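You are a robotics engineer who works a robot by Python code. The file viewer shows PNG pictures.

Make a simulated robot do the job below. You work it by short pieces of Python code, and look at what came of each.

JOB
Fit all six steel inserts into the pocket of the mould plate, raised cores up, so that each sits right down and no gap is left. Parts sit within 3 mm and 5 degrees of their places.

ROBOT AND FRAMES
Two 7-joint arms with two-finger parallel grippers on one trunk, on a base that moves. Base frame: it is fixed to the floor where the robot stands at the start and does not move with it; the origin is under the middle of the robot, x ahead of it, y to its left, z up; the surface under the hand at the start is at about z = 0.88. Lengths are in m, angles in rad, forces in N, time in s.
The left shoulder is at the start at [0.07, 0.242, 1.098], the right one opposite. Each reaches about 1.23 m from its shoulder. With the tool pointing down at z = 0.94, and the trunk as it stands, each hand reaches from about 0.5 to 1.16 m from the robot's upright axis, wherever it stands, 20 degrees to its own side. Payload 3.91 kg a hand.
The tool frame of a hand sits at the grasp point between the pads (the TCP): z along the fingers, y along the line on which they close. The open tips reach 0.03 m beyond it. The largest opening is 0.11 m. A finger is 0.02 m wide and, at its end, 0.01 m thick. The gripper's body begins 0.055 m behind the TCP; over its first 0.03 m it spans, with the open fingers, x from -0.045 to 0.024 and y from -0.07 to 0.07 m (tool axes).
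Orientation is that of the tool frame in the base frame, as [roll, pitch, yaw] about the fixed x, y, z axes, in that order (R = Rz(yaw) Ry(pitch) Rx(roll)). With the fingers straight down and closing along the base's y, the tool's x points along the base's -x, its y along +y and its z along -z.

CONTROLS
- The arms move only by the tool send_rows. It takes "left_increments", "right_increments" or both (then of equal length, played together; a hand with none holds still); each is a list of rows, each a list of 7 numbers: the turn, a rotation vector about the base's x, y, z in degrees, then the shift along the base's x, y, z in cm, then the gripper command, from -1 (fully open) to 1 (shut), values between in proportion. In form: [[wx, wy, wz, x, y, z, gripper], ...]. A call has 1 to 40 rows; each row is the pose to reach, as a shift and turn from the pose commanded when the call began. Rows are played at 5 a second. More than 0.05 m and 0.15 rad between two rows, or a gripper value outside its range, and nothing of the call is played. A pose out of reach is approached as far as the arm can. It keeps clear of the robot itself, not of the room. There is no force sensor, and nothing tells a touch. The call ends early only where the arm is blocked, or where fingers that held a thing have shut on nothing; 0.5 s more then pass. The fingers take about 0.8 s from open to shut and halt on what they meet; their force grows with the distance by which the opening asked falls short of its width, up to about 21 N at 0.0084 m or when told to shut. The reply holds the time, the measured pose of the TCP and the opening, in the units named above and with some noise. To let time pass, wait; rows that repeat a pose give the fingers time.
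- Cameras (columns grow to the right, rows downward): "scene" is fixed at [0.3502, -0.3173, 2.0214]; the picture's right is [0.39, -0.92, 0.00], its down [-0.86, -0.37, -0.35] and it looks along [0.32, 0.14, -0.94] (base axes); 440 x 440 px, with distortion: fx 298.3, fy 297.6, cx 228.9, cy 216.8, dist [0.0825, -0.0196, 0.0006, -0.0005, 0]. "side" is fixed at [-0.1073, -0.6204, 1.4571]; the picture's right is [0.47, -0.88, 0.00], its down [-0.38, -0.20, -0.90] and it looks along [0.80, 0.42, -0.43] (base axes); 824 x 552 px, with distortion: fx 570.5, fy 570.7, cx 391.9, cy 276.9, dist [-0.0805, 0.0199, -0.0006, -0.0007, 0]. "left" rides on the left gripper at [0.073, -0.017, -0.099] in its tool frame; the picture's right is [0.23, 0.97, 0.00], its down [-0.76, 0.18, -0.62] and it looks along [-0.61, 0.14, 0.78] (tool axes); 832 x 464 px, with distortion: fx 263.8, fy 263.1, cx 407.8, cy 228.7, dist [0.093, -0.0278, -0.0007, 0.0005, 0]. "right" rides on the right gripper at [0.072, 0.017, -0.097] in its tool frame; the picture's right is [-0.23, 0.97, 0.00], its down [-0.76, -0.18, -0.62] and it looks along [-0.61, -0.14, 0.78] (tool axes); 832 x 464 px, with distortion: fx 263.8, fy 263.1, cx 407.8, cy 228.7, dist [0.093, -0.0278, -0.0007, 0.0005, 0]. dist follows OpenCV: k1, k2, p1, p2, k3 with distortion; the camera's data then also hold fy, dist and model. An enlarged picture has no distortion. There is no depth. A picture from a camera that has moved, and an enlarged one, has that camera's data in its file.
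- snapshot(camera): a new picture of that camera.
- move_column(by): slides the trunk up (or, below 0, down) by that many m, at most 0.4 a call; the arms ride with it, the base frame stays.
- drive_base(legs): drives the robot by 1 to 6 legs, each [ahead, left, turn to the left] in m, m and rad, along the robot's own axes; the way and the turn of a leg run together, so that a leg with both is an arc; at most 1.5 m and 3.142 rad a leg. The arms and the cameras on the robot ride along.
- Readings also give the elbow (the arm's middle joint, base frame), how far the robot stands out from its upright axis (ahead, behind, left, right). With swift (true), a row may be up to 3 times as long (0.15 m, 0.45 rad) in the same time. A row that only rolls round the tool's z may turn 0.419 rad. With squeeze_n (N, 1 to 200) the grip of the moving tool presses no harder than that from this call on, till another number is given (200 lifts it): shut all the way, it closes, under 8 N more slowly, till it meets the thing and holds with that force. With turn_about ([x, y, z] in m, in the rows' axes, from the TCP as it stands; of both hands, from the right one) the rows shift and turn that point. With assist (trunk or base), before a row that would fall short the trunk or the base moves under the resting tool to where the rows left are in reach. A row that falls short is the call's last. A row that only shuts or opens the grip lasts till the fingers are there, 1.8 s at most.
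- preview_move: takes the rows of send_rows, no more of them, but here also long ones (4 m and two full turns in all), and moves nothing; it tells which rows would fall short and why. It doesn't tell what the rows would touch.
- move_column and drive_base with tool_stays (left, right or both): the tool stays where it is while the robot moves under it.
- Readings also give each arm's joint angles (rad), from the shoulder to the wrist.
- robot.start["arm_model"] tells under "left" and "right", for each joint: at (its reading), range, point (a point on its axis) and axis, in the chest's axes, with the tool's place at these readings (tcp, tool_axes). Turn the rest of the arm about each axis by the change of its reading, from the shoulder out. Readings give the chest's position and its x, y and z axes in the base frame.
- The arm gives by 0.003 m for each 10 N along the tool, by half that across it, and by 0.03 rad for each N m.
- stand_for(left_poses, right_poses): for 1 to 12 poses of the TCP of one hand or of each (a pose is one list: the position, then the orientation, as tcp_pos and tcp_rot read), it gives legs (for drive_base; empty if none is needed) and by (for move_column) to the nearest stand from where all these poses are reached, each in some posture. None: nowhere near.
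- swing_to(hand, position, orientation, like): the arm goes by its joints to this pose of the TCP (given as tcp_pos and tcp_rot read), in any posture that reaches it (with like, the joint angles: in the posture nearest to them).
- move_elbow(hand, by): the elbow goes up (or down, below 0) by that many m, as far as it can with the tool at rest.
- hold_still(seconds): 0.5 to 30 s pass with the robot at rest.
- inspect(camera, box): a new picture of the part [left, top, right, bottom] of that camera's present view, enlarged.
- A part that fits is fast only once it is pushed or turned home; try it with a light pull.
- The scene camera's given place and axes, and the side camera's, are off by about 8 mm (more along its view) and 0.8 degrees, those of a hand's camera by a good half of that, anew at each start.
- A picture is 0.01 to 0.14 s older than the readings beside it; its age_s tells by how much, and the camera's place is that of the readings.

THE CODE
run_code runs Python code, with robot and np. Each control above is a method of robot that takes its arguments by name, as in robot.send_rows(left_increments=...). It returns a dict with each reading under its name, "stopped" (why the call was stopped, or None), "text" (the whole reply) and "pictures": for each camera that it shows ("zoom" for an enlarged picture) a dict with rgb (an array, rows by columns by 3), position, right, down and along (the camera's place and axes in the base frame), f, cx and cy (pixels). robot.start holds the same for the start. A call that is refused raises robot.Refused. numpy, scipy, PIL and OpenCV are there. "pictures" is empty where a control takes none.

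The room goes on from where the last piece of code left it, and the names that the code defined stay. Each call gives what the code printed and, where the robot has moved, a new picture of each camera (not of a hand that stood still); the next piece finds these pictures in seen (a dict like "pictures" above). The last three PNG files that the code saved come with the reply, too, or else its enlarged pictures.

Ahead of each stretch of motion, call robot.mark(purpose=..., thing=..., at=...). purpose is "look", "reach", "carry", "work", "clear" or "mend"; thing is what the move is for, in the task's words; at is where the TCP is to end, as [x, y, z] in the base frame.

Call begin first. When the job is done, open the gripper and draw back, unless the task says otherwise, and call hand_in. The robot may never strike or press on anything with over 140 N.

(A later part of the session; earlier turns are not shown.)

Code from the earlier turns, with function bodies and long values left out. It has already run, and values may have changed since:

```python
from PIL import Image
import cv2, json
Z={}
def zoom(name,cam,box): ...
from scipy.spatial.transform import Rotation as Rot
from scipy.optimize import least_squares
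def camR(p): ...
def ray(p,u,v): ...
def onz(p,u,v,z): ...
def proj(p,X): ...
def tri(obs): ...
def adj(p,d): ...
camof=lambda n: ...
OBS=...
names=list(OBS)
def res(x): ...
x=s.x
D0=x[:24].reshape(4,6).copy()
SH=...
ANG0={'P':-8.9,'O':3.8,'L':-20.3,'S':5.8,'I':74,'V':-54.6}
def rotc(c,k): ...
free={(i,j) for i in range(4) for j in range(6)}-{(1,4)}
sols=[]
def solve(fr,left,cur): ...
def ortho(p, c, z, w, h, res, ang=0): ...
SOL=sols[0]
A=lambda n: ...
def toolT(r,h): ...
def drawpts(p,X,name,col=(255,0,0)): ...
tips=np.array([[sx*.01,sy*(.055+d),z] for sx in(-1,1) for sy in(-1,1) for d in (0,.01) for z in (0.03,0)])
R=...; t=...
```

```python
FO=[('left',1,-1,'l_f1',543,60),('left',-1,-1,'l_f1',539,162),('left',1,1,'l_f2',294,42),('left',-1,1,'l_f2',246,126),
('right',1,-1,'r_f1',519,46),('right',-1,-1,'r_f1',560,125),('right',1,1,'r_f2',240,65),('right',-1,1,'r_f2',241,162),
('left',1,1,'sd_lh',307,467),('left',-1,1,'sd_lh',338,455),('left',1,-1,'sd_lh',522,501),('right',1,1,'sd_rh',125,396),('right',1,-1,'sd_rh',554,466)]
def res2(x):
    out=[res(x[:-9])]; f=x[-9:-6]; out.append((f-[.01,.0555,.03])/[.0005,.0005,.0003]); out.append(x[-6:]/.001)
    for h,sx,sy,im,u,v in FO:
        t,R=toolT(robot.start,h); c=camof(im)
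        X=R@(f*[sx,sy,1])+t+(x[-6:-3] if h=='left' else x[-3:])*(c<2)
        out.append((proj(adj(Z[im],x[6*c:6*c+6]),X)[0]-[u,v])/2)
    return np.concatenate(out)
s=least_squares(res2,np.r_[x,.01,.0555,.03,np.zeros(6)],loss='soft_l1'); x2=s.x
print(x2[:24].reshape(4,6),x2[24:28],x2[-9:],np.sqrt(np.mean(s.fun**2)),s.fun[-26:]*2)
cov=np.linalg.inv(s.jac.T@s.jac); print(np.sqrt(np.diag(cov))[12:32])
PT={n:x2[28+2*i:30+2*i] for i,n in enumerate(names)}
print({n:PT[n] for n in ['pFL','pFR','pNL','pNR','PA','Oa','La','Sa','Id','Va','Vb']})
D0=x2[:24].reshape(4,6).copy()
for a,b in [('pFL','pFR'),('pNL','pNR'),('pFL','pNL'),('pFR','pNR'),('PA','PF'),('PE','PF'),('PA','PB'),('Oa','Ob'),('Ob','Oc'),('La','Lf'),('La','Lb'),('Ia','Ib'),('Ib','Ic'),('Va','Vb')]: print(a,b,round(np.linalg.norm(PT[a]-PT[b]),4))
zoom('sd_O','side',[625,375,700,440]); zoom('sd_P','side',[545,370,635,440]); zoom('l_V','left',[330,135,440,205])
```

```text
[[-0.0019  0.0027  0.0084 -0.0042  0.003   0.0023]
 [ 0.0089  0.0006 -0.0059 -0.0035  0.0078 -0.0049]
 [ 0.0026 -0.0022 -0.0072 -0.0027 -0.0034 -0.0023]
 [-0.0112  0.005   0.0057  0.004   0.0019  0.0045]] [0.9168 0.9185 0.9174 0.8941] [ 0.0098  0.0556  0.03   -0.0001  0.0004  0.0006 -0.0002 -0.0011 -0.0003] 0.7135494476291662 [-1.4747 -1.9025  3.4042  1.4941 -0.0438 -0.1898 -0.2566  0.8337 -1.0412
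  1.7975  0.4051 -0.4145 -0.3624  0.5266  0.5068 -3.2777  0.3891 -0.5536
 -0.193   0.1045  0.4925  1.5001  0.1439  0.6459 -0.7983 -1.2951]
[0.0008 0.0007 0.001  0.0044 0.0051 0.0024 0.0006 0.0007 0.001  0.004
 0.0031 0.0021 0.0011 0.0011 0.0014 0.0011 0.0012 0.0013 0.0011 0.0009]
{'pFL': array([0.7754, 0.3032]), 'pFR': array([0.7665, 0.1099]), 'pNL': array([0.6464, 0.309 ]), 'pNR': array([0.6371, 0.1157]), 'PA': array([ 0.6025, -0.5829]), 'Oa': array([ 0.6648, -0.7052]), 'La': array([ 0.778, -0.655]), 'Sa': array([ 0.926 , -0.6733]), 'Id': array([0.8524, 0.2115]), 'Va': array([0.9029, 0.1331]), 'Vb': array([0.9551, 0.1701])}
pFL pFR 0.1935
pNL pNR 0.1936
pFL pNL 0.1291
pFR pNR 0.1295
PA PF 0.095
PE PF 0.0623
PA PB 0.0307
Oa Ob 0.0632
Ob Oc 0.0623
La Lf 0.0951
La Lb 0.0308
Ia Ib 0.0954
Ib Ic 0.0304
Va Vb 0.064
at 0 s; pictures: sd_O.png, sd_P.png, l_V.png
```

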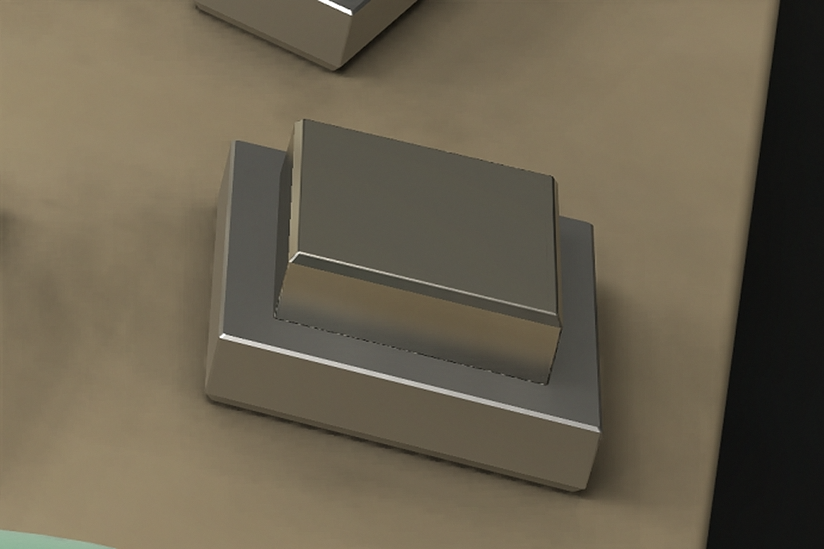

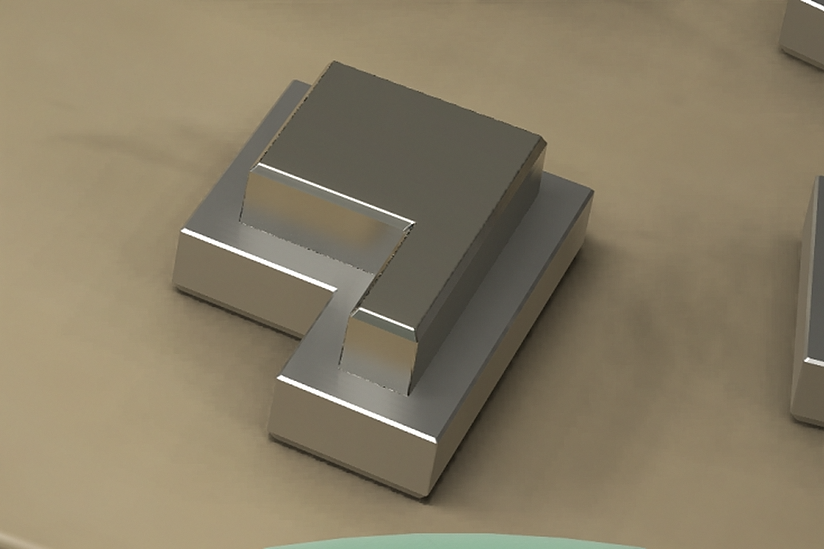

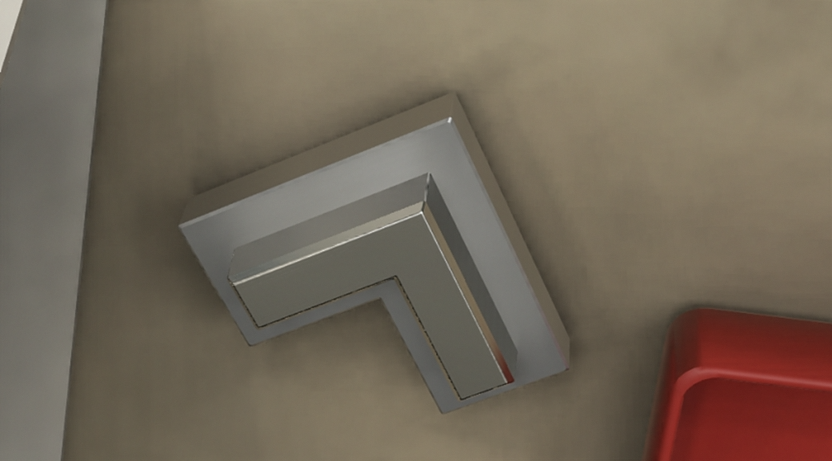

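```python
zF=0.8941
def height(p,xy,u,v):
    o,d=ray(p,u,v); t=np.dot(xy[:2]-o[:2],d[:2])/np.dot(d[:2],d[:2]); return (o+t*d)[2]
p=A('sd_O')
a=onz(p,600,429,zF); b=onz(p,221,335,zF); print(a,b,np.linalg.norm(a-b),'wall bottom',height(p,a,587,487)-zF,height(p,b,205,395)-zF)
c=onz(p,547,383,zF); d=onz(p,274,317,zF); print(c-a,d-b,np.linalg.norm(c-d),'core',height(p,c,562,327)-zF,height(p,d,290,262)-zF)
p=A('sd_P')
a=onz(p,437,440,zF); b=onz(p,278,376,zF); print(np.linalg.norm(a-b),height(p,a,427,495)-zF)
c=onz(p,409,395,zF); d=onz(p,339,367,zF); print(np.linalg.norm(c-d),height(p,c,418,341)-zF)
p=A('sd_plate2'); a=onz(p,327,92,.9168); print('depth',height(p,a,333,128)-.9168)
cu=[onz(p,*q,.9172) for q in [(198,202),(257,220),(322,189),(263,171)]]; print(cu,[np.linalg.norm(cu[i]-cu[i-1]) for i in range(4)],height(p,cu[1],263,256)-.9172)
a=onz(p,494,399,.9168); print('plate',height(p,a,502,494)-.9168,height(p,a,498,440)-.9168)
```

```text
[ 0.6649 -0.7052  0.8941] [ 0.6606 -0.6425  0.8941] 0.06286873291838795 wall bottom -0.013065094848281777 -0.014146481053207371
[0.009 0.009 0.   ] [ 0.0099 -0.0081  0.    ] 0.04570760932645105 core 0.012756177171519667 0.012889132937403125
0.03091634382896243 -0.013432105598582766
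0.01370790163476599 0.013077607669439217
depth -0.0158560364898489
[array([0.6766, 0.2733, 0.9172]), array([0.6755, 0.2427, 0.9172]), array([0.7065, 0.2404, 0.9172]), array([0.708 , 0.2715, 0.9172])] [np.float64(0.03141030704792647), np.float64(0.030561404764544445), np.float64(0.031070632009728382), np.float64(0.03115288737553449)] -0.014845910312411559
plate -0.03633404680951757 -0.015583789217408328
at 0 s; pictures: none, as the robot has not moved
```

```python
zoom('sd_lh2','side',[200,40,380,190]); zoom('sc_lh','scene',[125,75,205,155]); zoom('l_sign','left',[230,50,480,300])
```

```text
at 0 s; pictures: sd_lh2.png, sc_lh.png, l_sign.png
```

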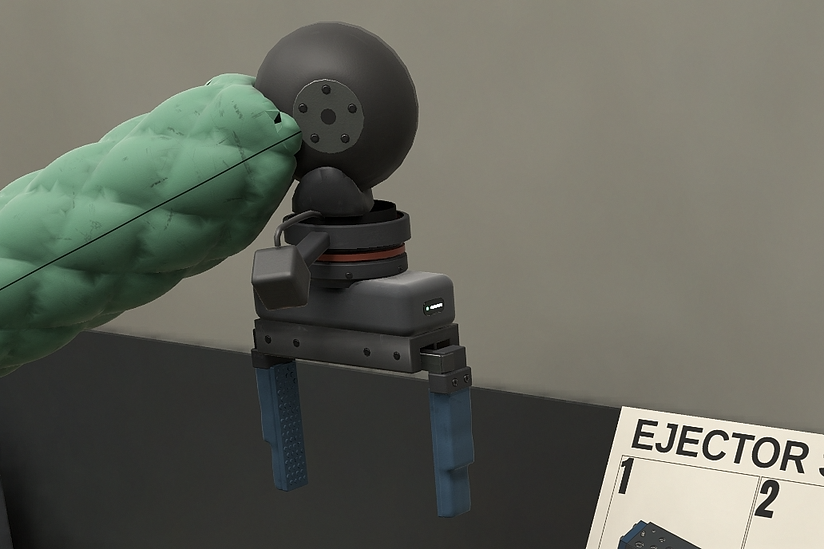

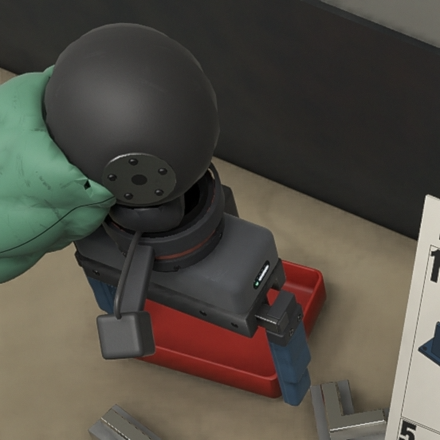

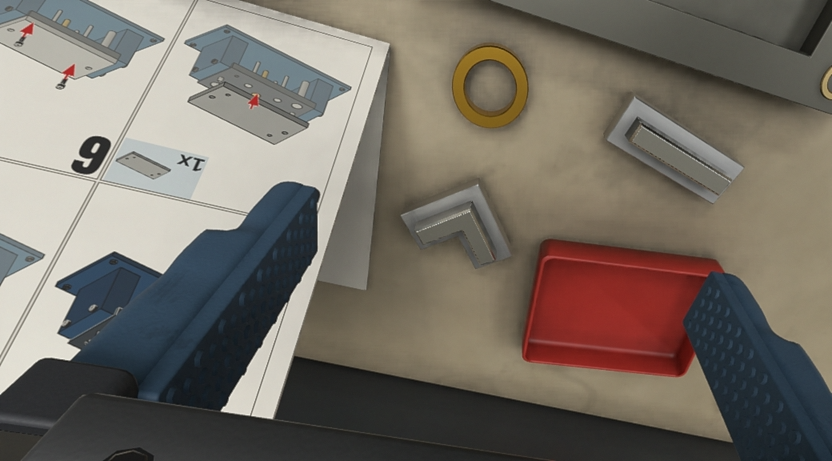

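```python
t,R=toolT(robot.start,'left')
tl=lambda X:R.T@(X-t)
for n,a,b in [('led',(426,309),(254,283)),('camctr',(281,278),(123,336)),('ball',(336,101),(131,110)),('screw1',(396,356),(232,322)),('screw4',(268,339),(96,270)),('railcorner',(414,372),(250,336)),('railtop',(414,346),(252,319)),('railback',(458,323),(283,268))]:
    X,e=tri([(A('sd_lh2'),*a),(A('sc_lh'),*b)]); print(n,tl(X),round(e[0],4))
print('cam size',58/Z['sd_lh2']['f']*np.linalg.norm(t+[-.08,0,.1]-A('sd_lh2')['position']),'ball',163/Z['sd_lh2']['f']*1.2)
S_top,e=tri([(A('sd_lh2'),622,406),(A('sc_lh'),427,195)]); print(S_top,e)
S_bot=onz(A('l_sign'),390,44,0.881); print(S_bot,onz(A('l_sign'),366,290,0.881))
for q in [(317,279),(274,418)]:
    o,d=ray(A('l_sign'),*q); 
    u=S_top-S_bot; n=np.cross(u,[0,1,0]); print(o+d*np.dot(S_bot-o,n)/np.dot(d,n))
print('tray',[onz(A('l_sign'),*q,0.905) for q in [(540,255),(522,360),(686,377)]])
S_top2,e=tri([(A('sc_all'),317,147),(A('sd_mid'),559,90)]); print(S_top2)
```

```text
led [ 0.0058 -0.0551 -0.0883] 0.0001
camctr [ 0.0808 -0.0181 -0.1139] 0.0004
ball [-0.0016  0.0007 -0.194 ] 0.0006
screw1 [ 0.021  -0.0436 -0.064 ] 0.0001
screw4 [ 0.0212  0.0474 -0.0644] 0.0004
railcorner [ 0.0208 -0.0545 -0.0562] 0.0004
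railtop [ 0.0185 -0.0558 -0.0703] 0.001
railback [-0.0169 -0.06   -0.0771] 0.0004
cam size 0.03327062431471765 ball 0.09665464248653456
[0.9808 0.0586 1.1445] [np.float64(0.0008027705751656955), np.float64(0.0008027705751653694)]
[0.8308 0.0633 0.881 ] [1.0228 0.0578 0.881 ]
[0.9133 0.061  1.0258]
[0.948  0.0601 1.0868]
tray [array([0.9424, 0.1893, 0.905 ]), array([1.0501, 0.2018, 0.905 ]), array([1.0365, 0.3535, 0.905 ])]
[ 0.9628 -0.3625  1.1454]
at 0 s; pictures: none, as the robot has not moved
```

```python
C=0.032
def dirv(a): a=np.radians(a); return np.array([np.cos(a),np.sin(a),0])
def Rz(a): return Rot.from_euler('z',a,degrees=True).as_matrix()
RD=np.diag([-1.,1,-1])
def boxpts(lo,hi,n=7): return np.stack(np.meshgrid(*[np.linspace(l,h,n) for l,h in zip(lo,hi)]),-1).reshape(-1,3)
parts={'house':(boxpts([-.024,-.061,-.10],[.024,.061,-.055]),0),'back':(boxpts([-.045,-.03,-.12],[-.02,.03,-.055]),0),'cam':(np.array([[.081,-.018,-.114]]),.024),'ring':(boxpts([0,0,-.194],[0,0,-.11]),.049)}
su=S_top-S_bot; sv=S_top2-S_top
def dsign(X):
    a=np.clip((X-S_bot)@su/(su@su),0,1); b=np.clip((X-S_bot)@sv/(sv@sv),0,1)
    return np.linalg.norm(X-S_bot-a[:,None]*su-b[:,None]*sv,axis=1)
Va=np.r_[PT['Va'],0.9266]
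for nm,loc,psi in [('armB',(16,40),35.4),('armB',(16,40),215.4),('acrossB',(16,32),-54.6),('acrossB',(16,32),125.4),('acrossA',(32,16),35.4)]:
    g=Va+Rz(-54.6)@np.r_[np.array(loc)/1000,0]
    print(nm,psi)
    for dz in (0,.03,.06,.1,.15):
        print('   ',dz,{k:round(dsign(P@(Rz(psi)@RD).T+g+[0,0,dz]).min()-r_,3).item() for k,(P,r_) in parts.items()})
```

```text
armB 35.4
    0 {'house': 0.045, 'back': 0.084, 'cam': 0.011, 'ring': 0.034}
    0.03 {'house': 0.032, 'back': 0.077, 'cam': 0.024, 'ring': 0.034}
    0.06 {'house': 0.023, 'back': 0.073, 'cam': 0.038, 'ring': 0.035}
    0.1 {'house': 0.02, 'back': 0.072, 'cam': 0.057, 'ring': 0.04}
    0.15 {'house': 0.023, 'back': 0.072, 'cam': 0.081, 'ring': 0.052}
armB 215.4
    0 {'house': 0.045, 'back': 0.032, 'cam': 0.136, 'ring': 0.034}
    0.03 {'house': 0.032, 'back': 0.032, 'cam': 0.131, 'ring': 0.034}
    0.06 {'house': 0.023, 'back': 0.032, 'cam': 0.127, 'ring': 0.035}
    0.1 {'house': 0.02, 'back': 0.037, 'cam': 0.124, 'ring': 0.04}
    0.15 {'house': 0.023, 'back': 0.052, 'cam': 0.131, 'ring': 0.052}
acrossB -54.6
    0 {'house': 0.023, 'back': 0.027, 'cam': 0.115, 'ring': 0.03}
    0.03 {'house': 0.023, 'back': 0.025, 'cam': 0.12, 'ring': 0.03}
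    0.06 {'house': 0.029, 'back': 0.025, 'cam': 0.127, 'ring': 0.031}
    0.1 {'house': 0.042, 'back': 0.025, 'cam': 0.137, 'ring': 0.037}
    0.15 {'house': 0.058, 'back': 0.038, 'cam': 0.153, 'ring': 0.051}
acrossB 125.4
    0 {'house': 0.023, 'back': 0.076, 'cam': 0.048, 'ring': 0.03}
    0.03 {'house': 0.023, 'back': 0.076, 'cam': 0.034, 'ring': 0.03}
    0.06 {'house': 0.029, 'back': 0.079, 'cam': 0.021, 'ring': 0.031}
    0.1 {'house': 0.042, 'back': 0.086, 'cam': 0.007, 'ring': 0.037}
    0.15 {'house': 0.058, 'back': 0.1, 'cam': 0.032, 'ring': 0.051}
acrossA 35.4
    0 {'house': 0.023, 'back': 0.057, 'cam': 0.013, 'ring': 0.007}
    0.03 {'house': 0.011, 'back': 0.049, 'cam': 0.028, 'ring': 0.007}
    0.06 {'house': 0.003, 'back': 0.045, 'cam': 0.043, 'ring': 0.01}
    0.1 {'house': 0.001, 'back': 0.044, 'cam': 0.062, 'ring': 0.019}
    0.15 {'house': 0.008, 'back': 0.045, 'cam': 0.087, 'ring': 0.036}
at 0 s; pictures: none, as the robot has not moved
```

```python
from scipy.spatial.transform import Slerp
CMD={h:list(toolT(robot.start,h))+[0.11] for h in('left','right')}
def Rpsi(psi): return Rz(psi)@RD
def psi_of(R): M=R@RD.T; return np.degrees(np.arctan2(M[1,0]-M[0,1],M[0,0]+M[1,1]))
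def tilt_of(R): M=R@RD.T; return np.degrees(np.array([-M[1,2],M[0,2]]))
gcmd=lambda w:float(np.clip(1-2*w/0.11,-1,1))
def plan(h,wps,vs=0.04,ws=7.5,blend=2,start=None):
    """wps: list of (pos,R,width); corners are rounded by a moving mean"""
    p0,R0,w0=start or CMD[h]; P=[p0]+[np.array(w[0],float) for w in wps]; Rs=[R0]+[w[1] for w in wps]; W=[w0]+[w[2] for w in wps]
    T=[0]
    for i in range(1,len(P)):
        v=wps[i-1][3] if len(wps[i-1])>3 else vs
        T.append(T[-1]+max(np.linalg.norm(P[i]-P[i-1])/v,np.degrees(Rot.from_matrix(Rs[i]@Rs[i-1].T).magnitude())/ws,1e-3))
    T=np.array(T); n=int(np.ceil(T[-1]+blend-1e-6)); n=max(n,1); sl=Slerp(T,Rot.from_matrix(np.array(Rs))); P=np.array(P); rows=[]
    for k in range(1,n+1):
        tt=np.clip(k/n*(T[-1]+blend)-np.linspace(0,blend,21),0,T[-1])
        p=np.array([np.interp(tt,T,P[:,j]).mean() for j in range(3)]); Rm=sl(tt).mean().as_matrix(); w=np.interp(tt,T,W).mean()
        rows.append([*np.degrees(Rot.from_matrix(Rm@R0.T).as_rotvec()),*((p-p0)*100),gcmd(w)])
    return [[float(a) for a in r] for r in rows],[P[-1].copy(),Rs[-1].copy(),W[-1]]
LOG=[]
def report(r,hs):
    print('t',r['clock'],'stopped',r['stopped'])
    for h in hs:
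        t,R=toolT(r,h); print(h,t,'err mm',(t-CMD[h][0])*1000,'psi',round(psi_of(R),2),'cmd',round(psi_of(CMD[h][1]),2),'tilt',tilt_of(R),'open',r[h+'_opening'],r[h+'_joint angles'])
        if h in r['pictures']:
            p=r['pictures'][h]; print('  cam in tool',R.T@(p['position']-t))
def go(h,wps,**kw):
    extra={k:kw.pop(k) for k in list(kw) if k in('squeeze_n',)}
    rows,end=plan(h,wps,**kw); r=robot.send_rows(**{h+'_increments':rows},**extra); CMD[h]=end; LOG.append(r); report(r,[h])
    if r['stopped']: print(r['text'])
    return r
cI=np.mean([PT[k] for k in('Ia','Ib','Ic','Id')],0); d=PT['Ib']-PT['Ia']+PT['Ic']-PT['Id']; aI=np.degrees(np.arctan2(d[1],d[0])); print(cI,aI)
wp=[([*cI,1.02],Rpsi(aI),0.04),([*cI,0.975],Rpsi(aI),0.036)]
rows,_=plan('left',wp); print(len(rows)); print(robot.preview_move(left_increments=rows)['text'])
eul=lambda psi:list(Rot.from_matrix(Rpsi(psi)).as_euler('xyz'))
print(robot.stand_for(right_poses=[[.665,-.56,.927]+eul(-9),[.735,.27,.948]+eul(87.5),[.97,-.637,.927]+eul(6),[.74,.19,.948]+eul(87.5),[.835,-.66,.927]+eul(160),[.68,.16,.948]+eul(-2.5),[.695,-.67,.927]+eul(4),[.675,.21,.948]+eul(-2.5)])['text'])
```

```text
[0.8505 0.2616] 73.99048744124848
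13
every row is in reach
legs: [[0.15, -0.075, 0.0]]
by: 0.0
at 0 s; pictures: scene, side
```

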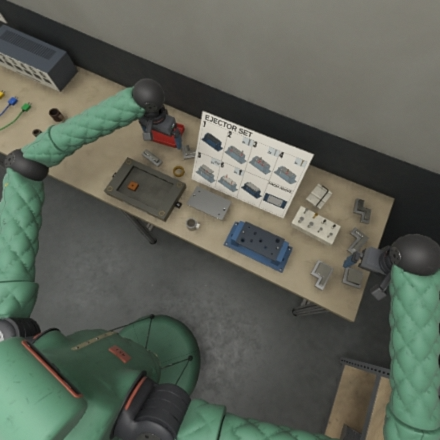

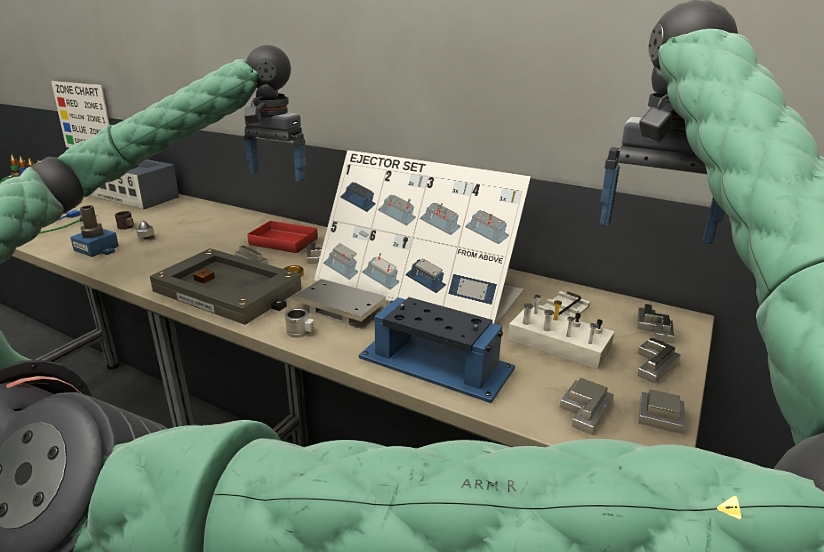

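```python
RP={'Pp':([.665,-.56,.927],-9),'Pq':([.735,.27,.948],87.5),'Sp':([.97,-.637,.927],6),'Sq':([.74,.19,.948],87.5),'Lp':([.835,-.66,.927],160),'Lq':([.68,.16,.948],-2.5),'Op':([.695,-.67,.927],4),'Oq':([.675,.21,.948],-2.5)}
for k,(p_,a) in RP.items():
    print(k,robot.stand_for(right_poses=[p_+eul(a)])['text'].replace('\n',' '))
    rows,_=plan('right',[(np.array(p_)+[0,0,.1],Rpsi(a),.06),(p_,Rpsi(a),.06)]); print('    ',robot.preview_move(right_increments=rows)['text'])
for k,(p_,a) in {'Vp':([.94,.137,.927],-54.6),'Vq':([.67,.29,.948],-92.5),'Iq':([.72,.128,.948],-2.5)}.items():
    rows,_=plan('left',[(np.array(p_)+[0,0,.1],Rpsi(a),.06),(p_,Rpsi(a),.06)]); print(k,robot.preview_move(left_increments=rows)['text'])
```

```text
Pp legs: [] by: 0.0
     every row is in reach
Pq legs: [] by: 0.0
     right hand would fall short: row 20, 21, 22, 23, 24, 25, 26, 27, 28 (row 20: the arm would meet the other arm; short by 0.034 m and 0.052 rad; another posture of the arm reaches the last pose; with assist the robot looks for a place from which the rows are in reach)
Sp legs: [[0.15, -0.075, 0.0]] by: 0.0
     every row is in reach
Sq legs: [] by: 0.0
     right hand would fall short: row 20, 21, 22, 23, 24, 25, 26 (row 20: the arm would meet the other arm; short by 0.036 m and 0.07 rad; another posture of the arm reaches the last pose; with assist the robot looks for a place from which the rows are in reach)
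Lp legs: [[0.075, 0.0, 0.0]] by: 0.0
     every row is in reach
Lq legs: [] by: 0.0
     every row is in reach
Op legs: [] by: 0.0
     every row is in reach
Oq legs: [] by: 0.0
     every row is in reach
Vp every row is in reach
Vq every row is in reach
Iq every row is in reach
at 0 s; pictures: scene, side
```

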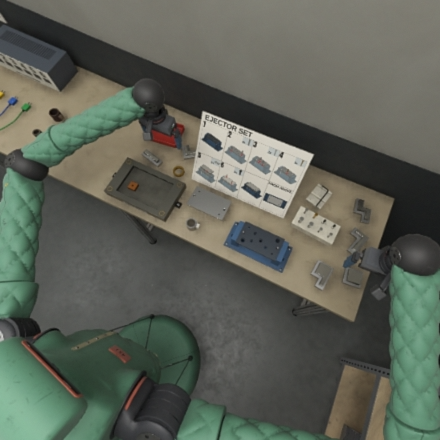

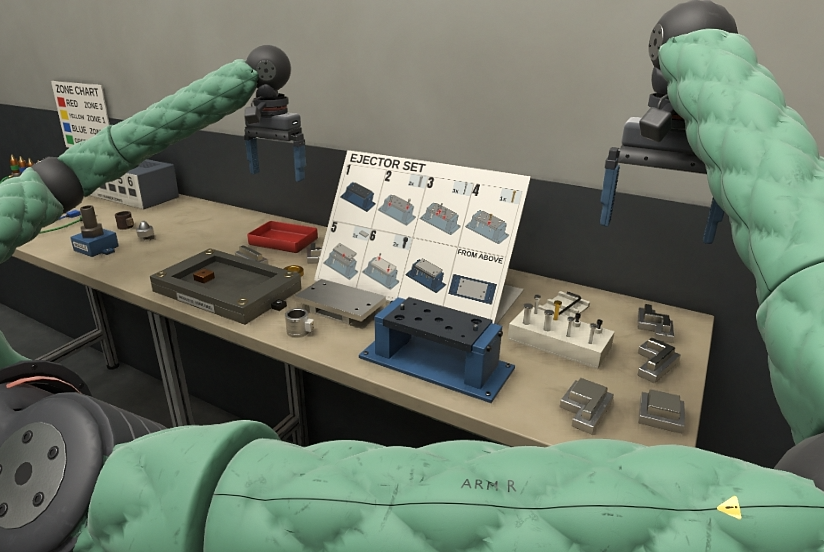

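```python
robot.mark(purpose='reach',thing='straight steel insert',at=[float(cI[0]),float(cI[1]),0.927])
r=go('left',wp)
```

```text
t 3.6 stopped None
left [0.8479 0.2631 0.9757] err mm [-2.5944  1.5093  0.7   ] psi 73.83 cmd 73.99 tilt [0.1674 0.1658] open 0.0375 [1.593, 0.796, -1.461, 1.616, 1.588, -1.693, 2.112]
at 4 s; pictures: scene, left, side
```

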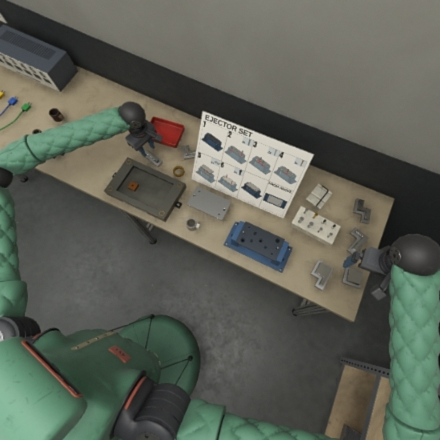

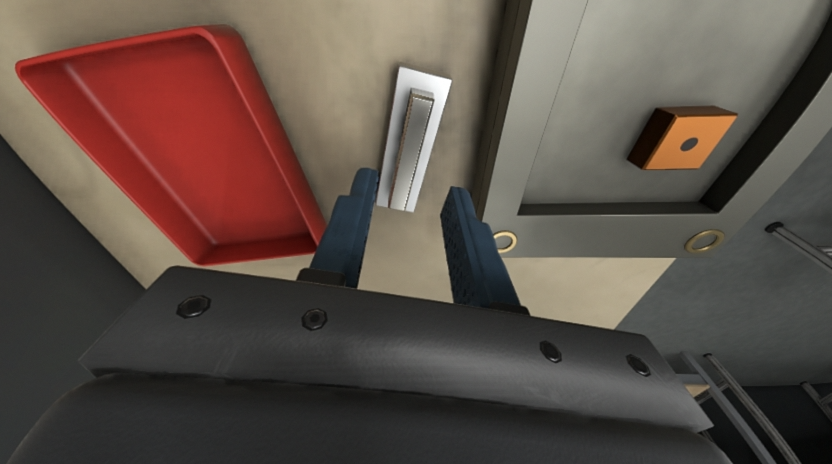

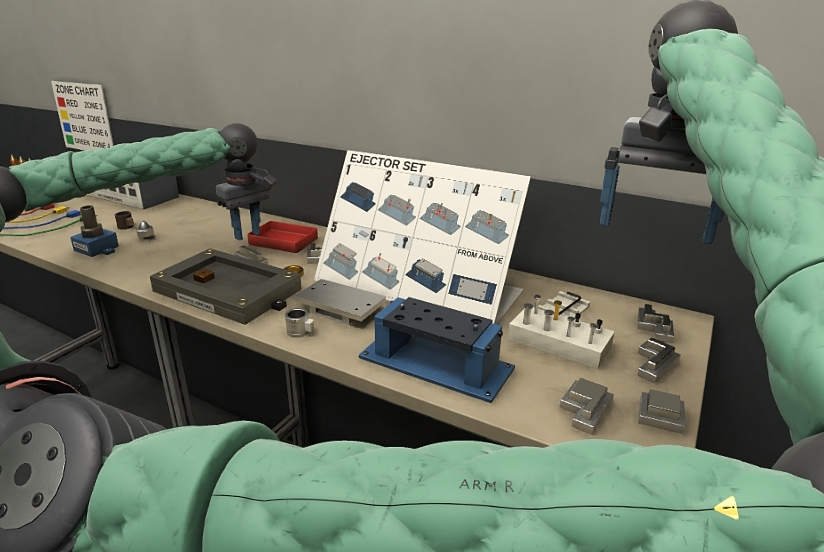

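```python
HE={h:np.r_[camR(robot.start['pictures'][h])@D0[i][:3],camR(robot.start['pictures'][h])@D0[i][3:]] for h,i in(('left',2),('right',3))}
def hc(p,he): M=camR(p).T; return adj(p,np.r_[M@he[:3],M@he[3:]])
def A(n):
    c=camof(n); return adj(Z[n],D0[c]) if c<2 else hc(Z[n],HE['left' if c==2 else 'right'])
def zoom(name,cam,box):
    r=robot.inspect(camera=cam,box=[int(b) for b in box]); Z[name]=r['pictures']['zoom']; return Z[name]
def outline(cells,ins):
    cs=set(cells); E={}
    for x,y in cs:
        if (x,y-1) not in cs:E[(x,y)]=(x+1,y)
        if (x+1,y) not in cs:E[(x+1,y)]=(x+1,y+1)
        if (x,y+1) not in cs:E[(x+1,y+1)]=(x,y+1)
        if (x-1,y) not in cs:E[(x,y+1)]=(x,y)
    p=[min(E)]
    while E[p[-1]]!=p[0]: p.append(E[p[-1]])
    p=np.array(p,float); out=[]
    for i in range(len(p)):
        a=p[i]-p[i-1]; b=p[(i+1)%len(p)]-p[i]
        if abs(a@b)<.5: out.append(p[i]*C+ins*(np.array([-a[1],a[0]])+np.array([-b[1],b[0]])))
    return np.array(out)
def W(pose,P,z=0):
    P=np.atleast_2d(P); P=np.c_[P,np.full(len(P),z)] if P.shape[1]==2 else P
    R=Rz(pose[3]) if len(pose)==4 else Rot.from_rotvec(np.radians([pose[4],pose[5],0])).as_matrix()@Rz(pose[3])
    return P@R.T+np.array(pose[:3])
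def polys(n,pose): return [W(pose,outline(SH[n],.0005)),W(pose,outline(SH[n],.009),.013)]
GRID=[(i,j) for i in range(4) for j in range(6)]
def ppolys(pose): return [W(pose,outline(GRID,-.0007)),W(pose,outline([(1,4)],.0005))]
def overlay(p,pl,name,scale=1):
    im=p['rgb'].copy()
    if scale!=1: im=cv2.resize(im,None,fx=scale,fy=scale,interpolation=cv2.INTER_CUBIC)
    for P in pl:
        for i in range(len(P)):
            a,b=P[i-1],P[i]; m=max(2,int(np.linalg.norm(a-b)/.004))
            X=np.linspace(a,b,m); X=X[(X-p['position'])@p['along']>.02]
            if len(X)==0: continue
            for u,v in (proj(p,X)+.5)*scale-.5:
                if abs(u)<5000 and abs(v)<5000: cv2.circle(im,(int(round(u*8)),int(round(v*8))),8,(255,0,0),-1,cv2.LINE_AA,3)
    Image.fromarray(im).save(name+'.png')
def fit2d(M,Q,z):
    M=np.array(M);Q=np.array(Q);a=M-M.mean(0);b=Q-Q.mean(0)
    th=np.degrees(np.arctan2((a[:,0]*b[:,1]-a[:,1]*b[:,0]).sum(),(a*b).sum())); o=Q.mean(0)-Rz(th)[:2,:2]@M.mean(0); return np.array([*o,z,th])
POSE={}
POSE['plate']=fit2d(np.array([(0,0),(4,0),(4,6),(0,6)])*C,[PT[k] for k in('pNR','pFR','pFL','pNL')],.9168)
POSE['I']=fit2d(np.array([(0,0),(3,0),(3,1),(0,1)])*C,[PT[k] for k in('Id','Ic','Ib','Ia')],zF)
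POSE['P']=fit2d(np.array([(0,0),(0,1),(1,1),(1,2),(3,2),(3,0)])*C,[PT['P'+k] for k in 'ABCDEF'],zF)
POSE['O']=fit2d(np.array([(0,0),(0,2),(2,2),(2,0)])*C,[PT['O'+k] for k in 'abcd'],zF)
POSE['L']=fit2d(np.array([(0,0),(0,1),(2,1),(2,2),(3,2),(3,0)])*C,[PT['L'+k] for k in 'abcdef'],zF)
POSE['S']=fit2d(np.array([(0,0),(0,1),(1,1),(1,2),(3,2),(3,1),(2,0)])*C,[PT['S'+k] for k in 'abcdefh'],zF)
POSE['V']=fit2d(np.array([(0,0),(2,0),(2,1),(1,2),(0,2)])*C,[onz(A('l_V'),*q,zF)[:2] for q in [(450,119),(180,226),(250,346),(443,413),(568,369)]],zF)
print(POSE)
t,R=toolT(r,'left'); print(R.T@(seen['left']['position']-t),camR(seen['left'])@R, r['pictures'].keys())
zoom('l_I1','left',[270,55,570,222]); overlay(A('l_I1'),polys('I',POSE['I']),'a')
zoom('l_I2','left',[430,30,830,260]); overlay(A('l_I2'),ppolys(POSE['plate']),'b')
```

```text
{'plate': array([ 0.638 ,  0.1165,  0.9168, -2.6436]), 'I': array([ 0.8527,  0.211 ,  0.8941, 74.0346]), 'P': array([ 0.602 , -0.5838,  0.8941, -9.038 ]), 'O': array([ 0.6642, -0.7059,  0.8941,  4.0291]), 'L': array([  0.7774,  -0.6557,   0.8941, -20.3004]), 'S': array([ 0.9257, -0.6745,  0.8941,  6.1515]), 'V': array([  0.9021,   0.1337,   0.8941, -54.733 ])}
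[ 0.0732 -0.0173 -0.0996] [[ 0.2267  0.974   0.0001]
 [-0.7621  0.1774 -0.6228]
 [-0.6066  0.141   0.7824]] dict_keys([])
at 4 s; pictures: a.png, b.png
```

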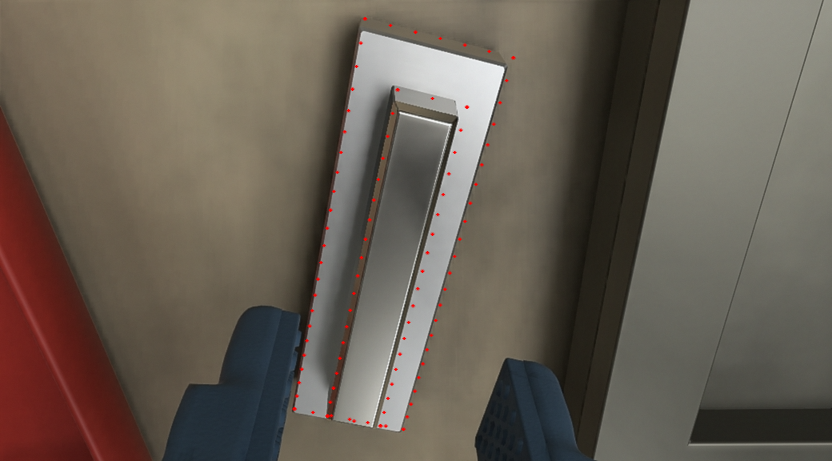

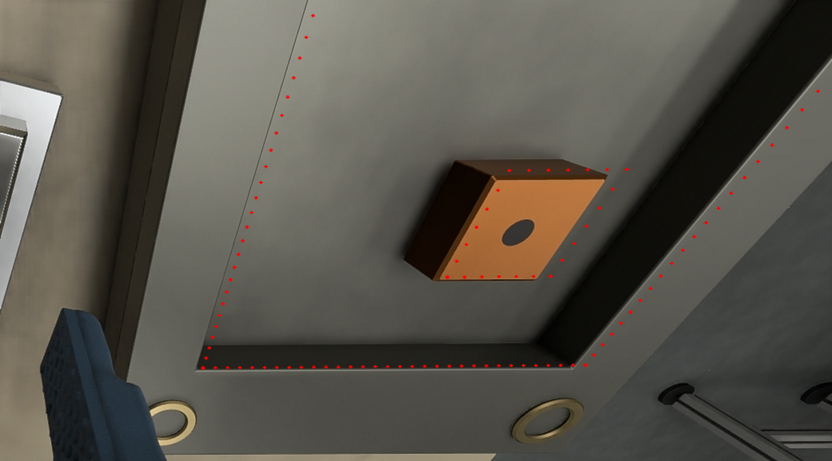

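```python
MOUNT={'left':(np.array([.073,-.017,-.099]),None),'right':(np.array([.072,.017,-.097]),None)}
def orth(M): u,_,v=np.linalg.svd(M); return u@v
MOUNT['left']=(MOUNT['left'][0],orth(np.array([[0.2268,0.974,0],[-0.7621,0.1775,-0.6227],[-0.6065,0.1412,0.7824]])))
MOUNT['right']=(MOUNT['right'][0],orth(np.array([[-0.2268,0.974,0],[-0.7621,-0.1775,-0.6227],[-0.6065,-0.1412,0.7824]])))
def tool_from_cam(p,h):
    R=orth(camR(p).T@MOUNT[h][1]); return np.array(p['position'])-R@MOUNT[h][0],R
PAR={};PRI={}
def par(k,v,sig=None,mean=None):
    PAR[k]=np.atleast_1d(np.array(v,float)).copy()
    if sig is not None: PRI[k]=(np.atleast_1d(np.array(v if mean is None else mean,float)).copy(),np.broadcast_to(np.array(sig,float),PAR[k].shape).copy())
par('c0',D0[0],[.008]*3+[.012]*3,np.zeros(6));par('c1',D0[1],[.008]*3+[.012]*3,np.zeros(6))
par('c2',HE['left'],[.004,.004,.007]+[.006]*3,np.zeros(6));par('c3',HE['right'],[.004,.004,.007]+[.006]*3,np.zeros(6))
for c in range(4): par('k%d'%c,[0,0,0],[.004,.002,.002])
par('C',.032,.0003);par('g',.0005,.0003);par('gp',.0007,.0005);par('cu',[.0005,.0003],[.0003,.001]);par('ring',[.0702,.1204,.0015],.002);par('out',[.088,.1375],.003);par('fin',[.0098,.0006,.03],[.0005,.0005,.0003])
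for n in POSE: par(n,POSE[n],[.02,.02,.02,5])
par('zF',zF,.01); ONT=set(SH); INP=set()
UO={n:(outline(c,0)/C,(outline(c,.001)-outline(c,0))/.001) for n,c in list(SH.items())+[('G',GRID),('cu',[(1,4)])]}
SG=[(-1,-1),(1,-1),(1,1),(-1,1)]
OB=[]  # (image, object, key, u, v, sigma)
def wpt(Q,ob,key):
    c=Q['C'][0]
    if ob=='plate':
        kind,k=key
        if kind=='p': L=[*(UO['G'][0][k]*c-UO['G'][1][k]*Q['gp'][0]),0]
        if kind=='c': L=[*(UO['cu'][0][k]*c+UO['cu'][1][k]*Q['cu'][0]),Q['cu'][1]-.0004]
        if kind=='d': L=[1.5*c,4.5*c,Q['cu'][1]]
        if kind=='r': L=[2*c+SG[k][0]*Q['ring'][0],3*c+SG[k][1]*Q['ring'][1],Q['ring'][2]]
        if kind=='o': L=[2*c+SG[k][0]*Q['out'][0],3*c+SG[k][1]*Q['out'][1],0]
        return W(Q['plate'],L)[0]
    if ob=='fin':
        (t,R),w,sx,sy=key; f=Q['fin']; return t+R@[sx*f[0],sy*(w/2+f[1]),f[2]]
    n=ob[0]; return W(Q[ob],[*(UO[n][0][key]*c+UO[n][1][key]*Q['g'][0]),0])[0]
def viewkey(im): return 'v%d_'%camof(im)+'_'.join('%.4f'%a for a in Z[im]['position'])
def camQ(Q,im):
    c=camof(im); p=Z[im]
    if c<2: q=adj(p,Q['c%d'%c])
    else:
        q=hc(p,Q['c%d'%c]); vk=viewkey(im)
        if vk in Q: q=adj(q,Q[vk])
    k=Q['k%d'%c]; q['cx']=p['cx']+k[1]*p['f']; q['cy']=p['cy']+k[2]*p['f']; q['f']=p['f']*(1+k[0]); return q
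A=lambda im:camQ(PAR,im)
def add(im,ob,pts,s=1.0):
    if camof(im)>=2 and viewkey(im) not in PAR: par(viewkey(im),np.zeros(6),[.0003]*3+[.001]*3)
    for key,(u,v) in pts.items(): OB.append((im,ob,key,u,v,s))
KM={'pNR':('p',0),'pFR':('p',1),'pFL':('p',2),'pNL':('p',3),'rNR':('r',0),'rFR':('r',1),'rFL':('r',2),'rNL':('r',3),'oFR':('o',1),'oFL':('o',2),'cu':('d',0)}
LC={'P':dict(zip('ABCDEF',[(0,0),(0,1),(1,1),(1,2),(3,2),(3,0)])),'O':dict(zip('abcd',[(0,0),(0,2),(2,2),(2,0)])),'L':dict(zip('abcdef',[(0,0),(0,1),(2,1),(2,2),(3,2),(3,0)])),'S':dict(zip('abcdefh',[(0,0),(0,1),(1,1),(1,2),(3,2),(3,1),(2,0)])),'I':dict(zip('dcba',[(0,0),(3,0),(3,1),(0,1)])),'V':{'a':(0,0),'b':(0,2)}}
def ci(n,xy): return int(np.argmin(np.abs(UO[n[0]][0]-xy).sum(1)))
def addp(im,ob,pts,s=1.0): add(im,ob,{ci(ob,k):v for k,v in pts.items()},s)
for n,(_,ol) in OBS.items():
    for im,u,v in ol:
        if n in KM: add(im,'plate',{KM[n]:(u,v)},1.3)
        else: addp(im,n[0],{LC[n[0]][n[1]]:(u,v)},1.3)
for h,sx,sy,im,u,v in FO: OB.append((im,'fin',(tool_from_cam(robot.start['pictures'][h],h),.11,sx,sy),u,v,2))
addp('l_V','V',{(0,0):(450,119),(2,0):(180,226),(2,1):(250,346),(1,2):(443,413),(0,2):(568,369)},2)
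addp('l_I1','I',{(0,0):(361,30),(0,1):(506,67),(3,1):(401,432),(3,0):(293,412)})
add('l_I2','plate',{('p',2):(196,370),('p',3):(574,367),('d',0):(518.5,232.5),('c',0):(607,178),('c',1):(495,179),('c',2):(438,280),('c',3):(537,279),('r',3):(547,421)})
def resid(Q):
    cams={}; out=[]
    for im,ob,key,u,v,s in OB:
        kk=(im,ob=='fin')
        if kk not in cams: cams[kk]=camQ({k:v_ for k,v_ in Q.items() if k[0]!='v'} if ob=='fin' else Q,im)
        out.append((proj(cams[kk],wpt(Q,ob,key))[0]-[u,v])/s)
    for k,(m,s) in PRI.items(): out.append((Q[k]-m)/s)
    for n in sorted(ONT): out.append([(Q[n][2]-Q['zF'][0])/.0001])
    for n in sorted(INP): out.append([(Q[n][2]-Q['plate'][2]-Q['zin'][0])/.0001])
    return np.concatenate(out)
def BA(keys=None,show=3.0):
    keys=keys or list(PAR); sz=np.cumsum([0]+[len(PAR[k]) for k in keys])
    un=lambda x:{**PAR,**{k:x[sz[i]:sz[i+1]] for i,k in enumerate(keys)}}
    s=least_squares(lambda x:resid(un(x)),np.concatenate([PAR[k] for k in keys]),loss='soft_l1',f_scale=2,x_scale='jac',max_nfev=12,ftol=1e-5)
    PAR.update(un(s.x)); sd=np.sqrt(np.diag(np.linalg.pinv(s.jac.T@s.jac,rcond=1e-18))); e=s.fun[:2*len(OB)].reshape(-1,2)
    print('rms',np.sqrt((e**2).mean()))
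    for o,a in zip(OB,e):
        if np.linalg.norm(a)>show: print('  bad',o[0],o[1],o[2] if o[1]!='fin' else o[2][2:],a)
    return {k:sd[sz[i]:sz[i+1]] for i,k in enumerate(keys)}
import time; t0=time.time(); SD=BA(); print(time.time()-t0)
for k in PAR: print(k,PAR[k],SD[k])
```

```text
rms 0.700820199675037
  bad sc_right P 5 [ 0.5536 -3.0619]
3.9198086261749268
c0 [-0.0022  0.0028  0.0066 -0.005   0.0015  0.0042] [0.0045 0.0039 0.0043 0.0027 0.0039 0.0016]
c1 [ 0.0077  0.0003 -0.0037 -0.0037  0.0078 -0.0022] [0.0026 0.0015 0.0017 0.0012 0.0021 0.002 ]
c2 [-0.0013 -0.0033  0.003  -0.0057 -0.0041  0.    ] [0.0005 0.0005 0.0009 0.003  0.0025 0.0017]
c3 [ 0.002  -0.0044 -0.0125  0.0032  0.0079 -0.0014] [0.0006 0.0005 0.001  0.003  0.0033 0.0018]
k0 [-0.0016  0.0011  0.0002] [0.0036 0.002  0.0019]
k1 [ 0.0014 -0.0017 -0.0002] [0.0028 0.0018 0.0019]
k2 [0.0059 0.0008 0.0008] [0.0036 0.0018 0.0019]
k3 [-0.0002 -0.0003 -0.0002] [0.0033 0.0019 0.0018]
C [0.0321] [0.0001]
g [0.0006] [0.0001]
gp [0.0006] [0.0002]
cu [0.0009 0.0003] [0.0001 0.0003]
ring [0.0701 0.1204 0.0017] [0.0002 0.0003 0.0003]
out [0.0879 0.1376] [0.0004 0.0004]
fin [0.0098 0.0006 0.03  ] [0.0002 0.0002 0.0003]
plate [ 0.6369  0.1174  0.9177 -2.6939] [0.0005 0.0005 0.0006 0.1023]
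I [ 0.852   0.2117  0.8953 74.1467] [0.0004 0.0004 0.0007 0.1654]
P [ 0.6026 -0.5828  0.8952 -8.9878] [0.0011 0.0005 0.0007 0.2082]
O [ 0.6652 -0.7051  0.8953  3.9716] [0.0012 0.0007 0.0007 0.2801]
L [  0.7783  -0.6544   0.8953 -20.3083] [0.0012 0.0008 0.0007 0.216 ]
S [ 0.9267 -0.6731  0.8953  6.0466] [0.0015 0.001  0.0007 0.2314]
V [  0.9017   0.1343   0.8953 -54.6911] [0.0006 0.0005 0.0007 0.2668]
zF [0.8953] [0.0007]
v2_0.7555_0.1266_1.2420 [ 0.0001 -0.0001 -0.0002 -0.0006 -0.0003  0.0003] [0.0003 0.0003 0.0003 0.001  0.001  0.0009]
v3_0.5564_-0.5898_1.3234 [ 0.      0.0001  0.      0.0003 -0.0001  0.    ] [0.0003 0.0003 0.0003 0.001  0.001  0.001 ]
v2_0.8444_0.1877_1.0751 [-0.0002  0.0002  0.0003  0.0006  0.0008 -0.0004] [0.0003 0.0003 0.0003 0.001  0.0011 0.0009]
at 4 s; pictures: none, as the robot has not moved
```

```python
def now(h):
    p=robot.snapshot(camera=h)['pictures'][h]; return tool_from_cam(p,h)
def sync(h):
    t,R=now(h); CMD[h][0]=t; CMD[h][1]=R; return t,R
def status(h):
    t,R=now(h); print('  true',t,'err mm',(t-CMD[h][0])*1000,'psi',round(psi_of(R),2),'tilt',tilt_of(R)); return t,R
GR={'I':((.048,.016),0,.014),'V':((.018,.032),0,.046),'P':((.057,.032),0,.046),'S':((.048,.032),0,.046),'L':((.056,.016),180,.014),'O':((.032,.032),0,.046)}
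HG=0.0325
def grasp_pose(n,pose): return W(pose,[*GR[n][0],HG])[0],pose[3]+GR[n][1]
def goal(n,plate=None):
    plate=PAR['plate'] if plate is None else plate; k,o,_=SOL[n]; return np.r_[W(plate,[o[0]*PAR['C'][0],o[1]*PAR['C'][0],0])[0],plate[3]+90*k]
status('left'); sync('left')
g,a=grasp_pose('I',PAR['I']); print(g,a)
r=go('left',[(g+[0,0,.025],Rpsi(a),.036,.02),(g,Rpsi(a),.036,.015)])
t,R=status('left')
if np.linalg.norm(t-g)<.0015:
    r=go('left',[(g,Rpsi(a),0)],blend=0); status('left')
zoom('l_I3','left',[270,70,570,290]); overlay(A('l_I3'),polys('I',PAR['I']),'a')
```

```text
true [0.8481 0.2628 0.9763] err mm [-2.3571  1.2538  1.3157] psi 73.82 tilt [0.1729 0.1583]
[0.8497 0.2622 0.9278] 74.14667964665777
t 5.2 stopped None
left [0.8497 0.2634 0.9288] err mm [0.0122 1.2012 1.0359] psi 74.29 cmd 74.15 tilt [-0.0471 -0.3791] open 0.0375 [1.545, 0.801, -1.484, 1.625, 1.546, -1.628, 2.117]
  true [0.85   0.2636 0.9297] err mm [0.3602 1.4119 1.9108] psi 74.32 tilt [-0.039  -0.3995]
at 5 s; pictures: scene, left, side, a.png
```

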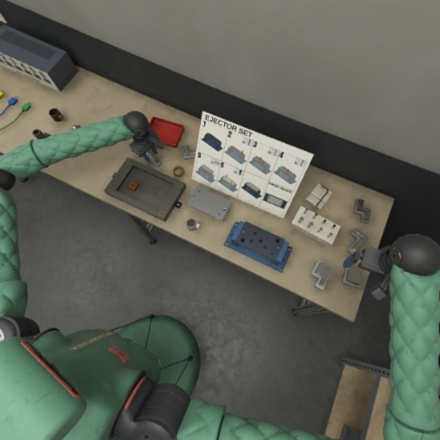

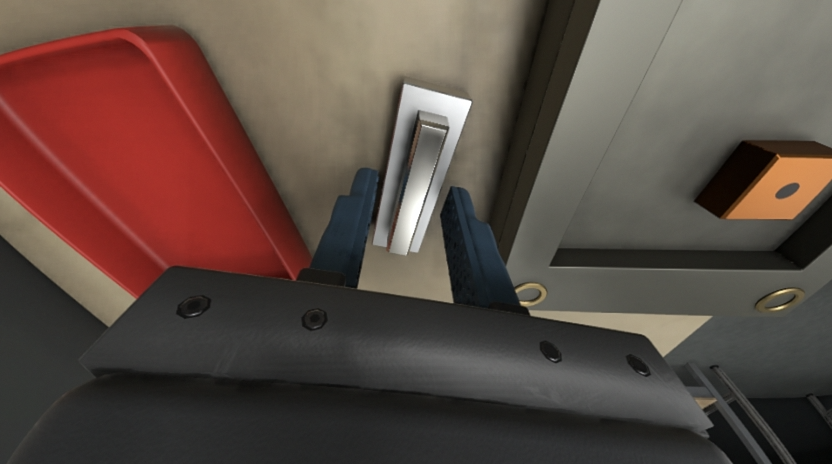

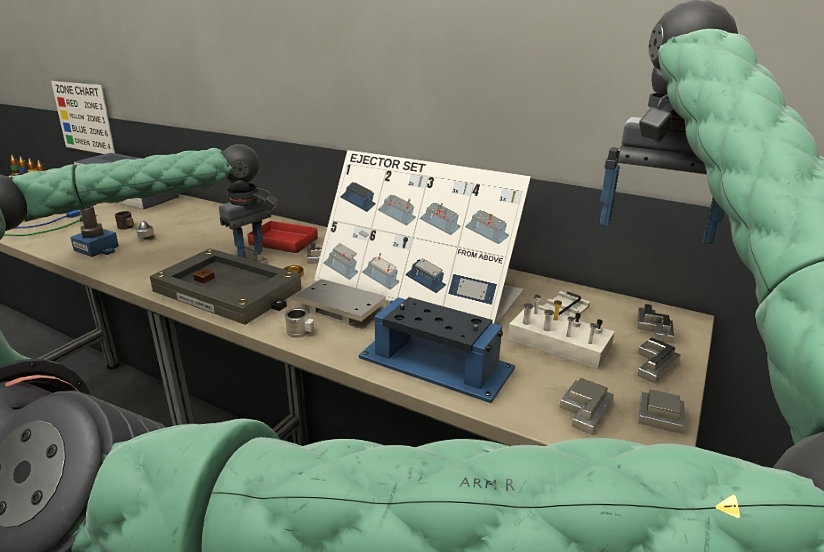

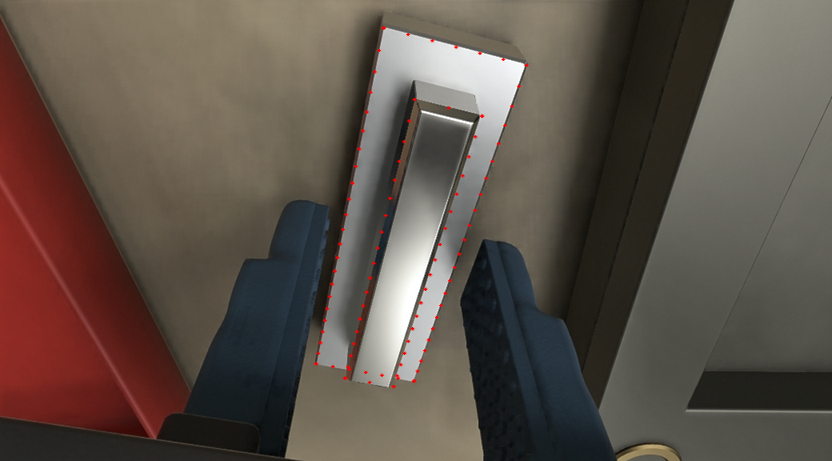

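```python
addp('l_I3','I',{(0,0):(382,27),(0,1):(525,64),(3,1):(415,382),(3,0):(315,364)})
for l in [robot.start]+LOG: print(l['chest position'],l['chest axes'],l['robot x, y, heading'],l['left_elbow'])
r=go('left',[(g-[0,0.0005,.0012],Rpsi(a),0)],blend=0); status('left')
zoom('l_I4','left',[270,70,570,290]); overlay(A('l_I4'),polys('I',PAR['I']),'a')
```

```text
[0.0086, -0.0033, 1.0968] [[1.0, 0.0, -0.0089], [0.0, 1.0, 0.0028], [0.0089, -0.0028, 1.0]] [0.0006, -0.002, -0.004] [0.5433, 0.5032, 1.1231]
[0.0098, -0.0022, 1.0968] [[1.0, 0.0, -0.0086], [0.0, 1.0, 0.0019], [0.0086, -0.0019, 1.0]] [0.0006, -0.002, -0.004] [0.4761, 0.6059, 1.1111]
[0.0091, -0.0011, 1.0984] [[1.0, 0.0, -0.0087], [0.0, 1.0, 0.0019], [0.0087, -0.0019, 1.0]] [0.0006, -0.002, -0.004] [0.4715, 0.6068, 1.0941]
t 6.0 stopped None
left [0.8494 0.2623 0.9273] err mm [-0.2878  0.6012  0.7359] psi 74.29 cmd 74.15 tilt [-0.0471 -0.3791] open 0.0137 [1.545, 0.801, -1.484, 1.625, 1.546, -1.628, 2.119]
  true [0.849  0.2624 0.9283] err mm [-0.683   0.6865  1.7453] psi 74.25 tilt [ 0.0647 -0.3756]
at 6 s; pictures: scene, left, side, a.png
```

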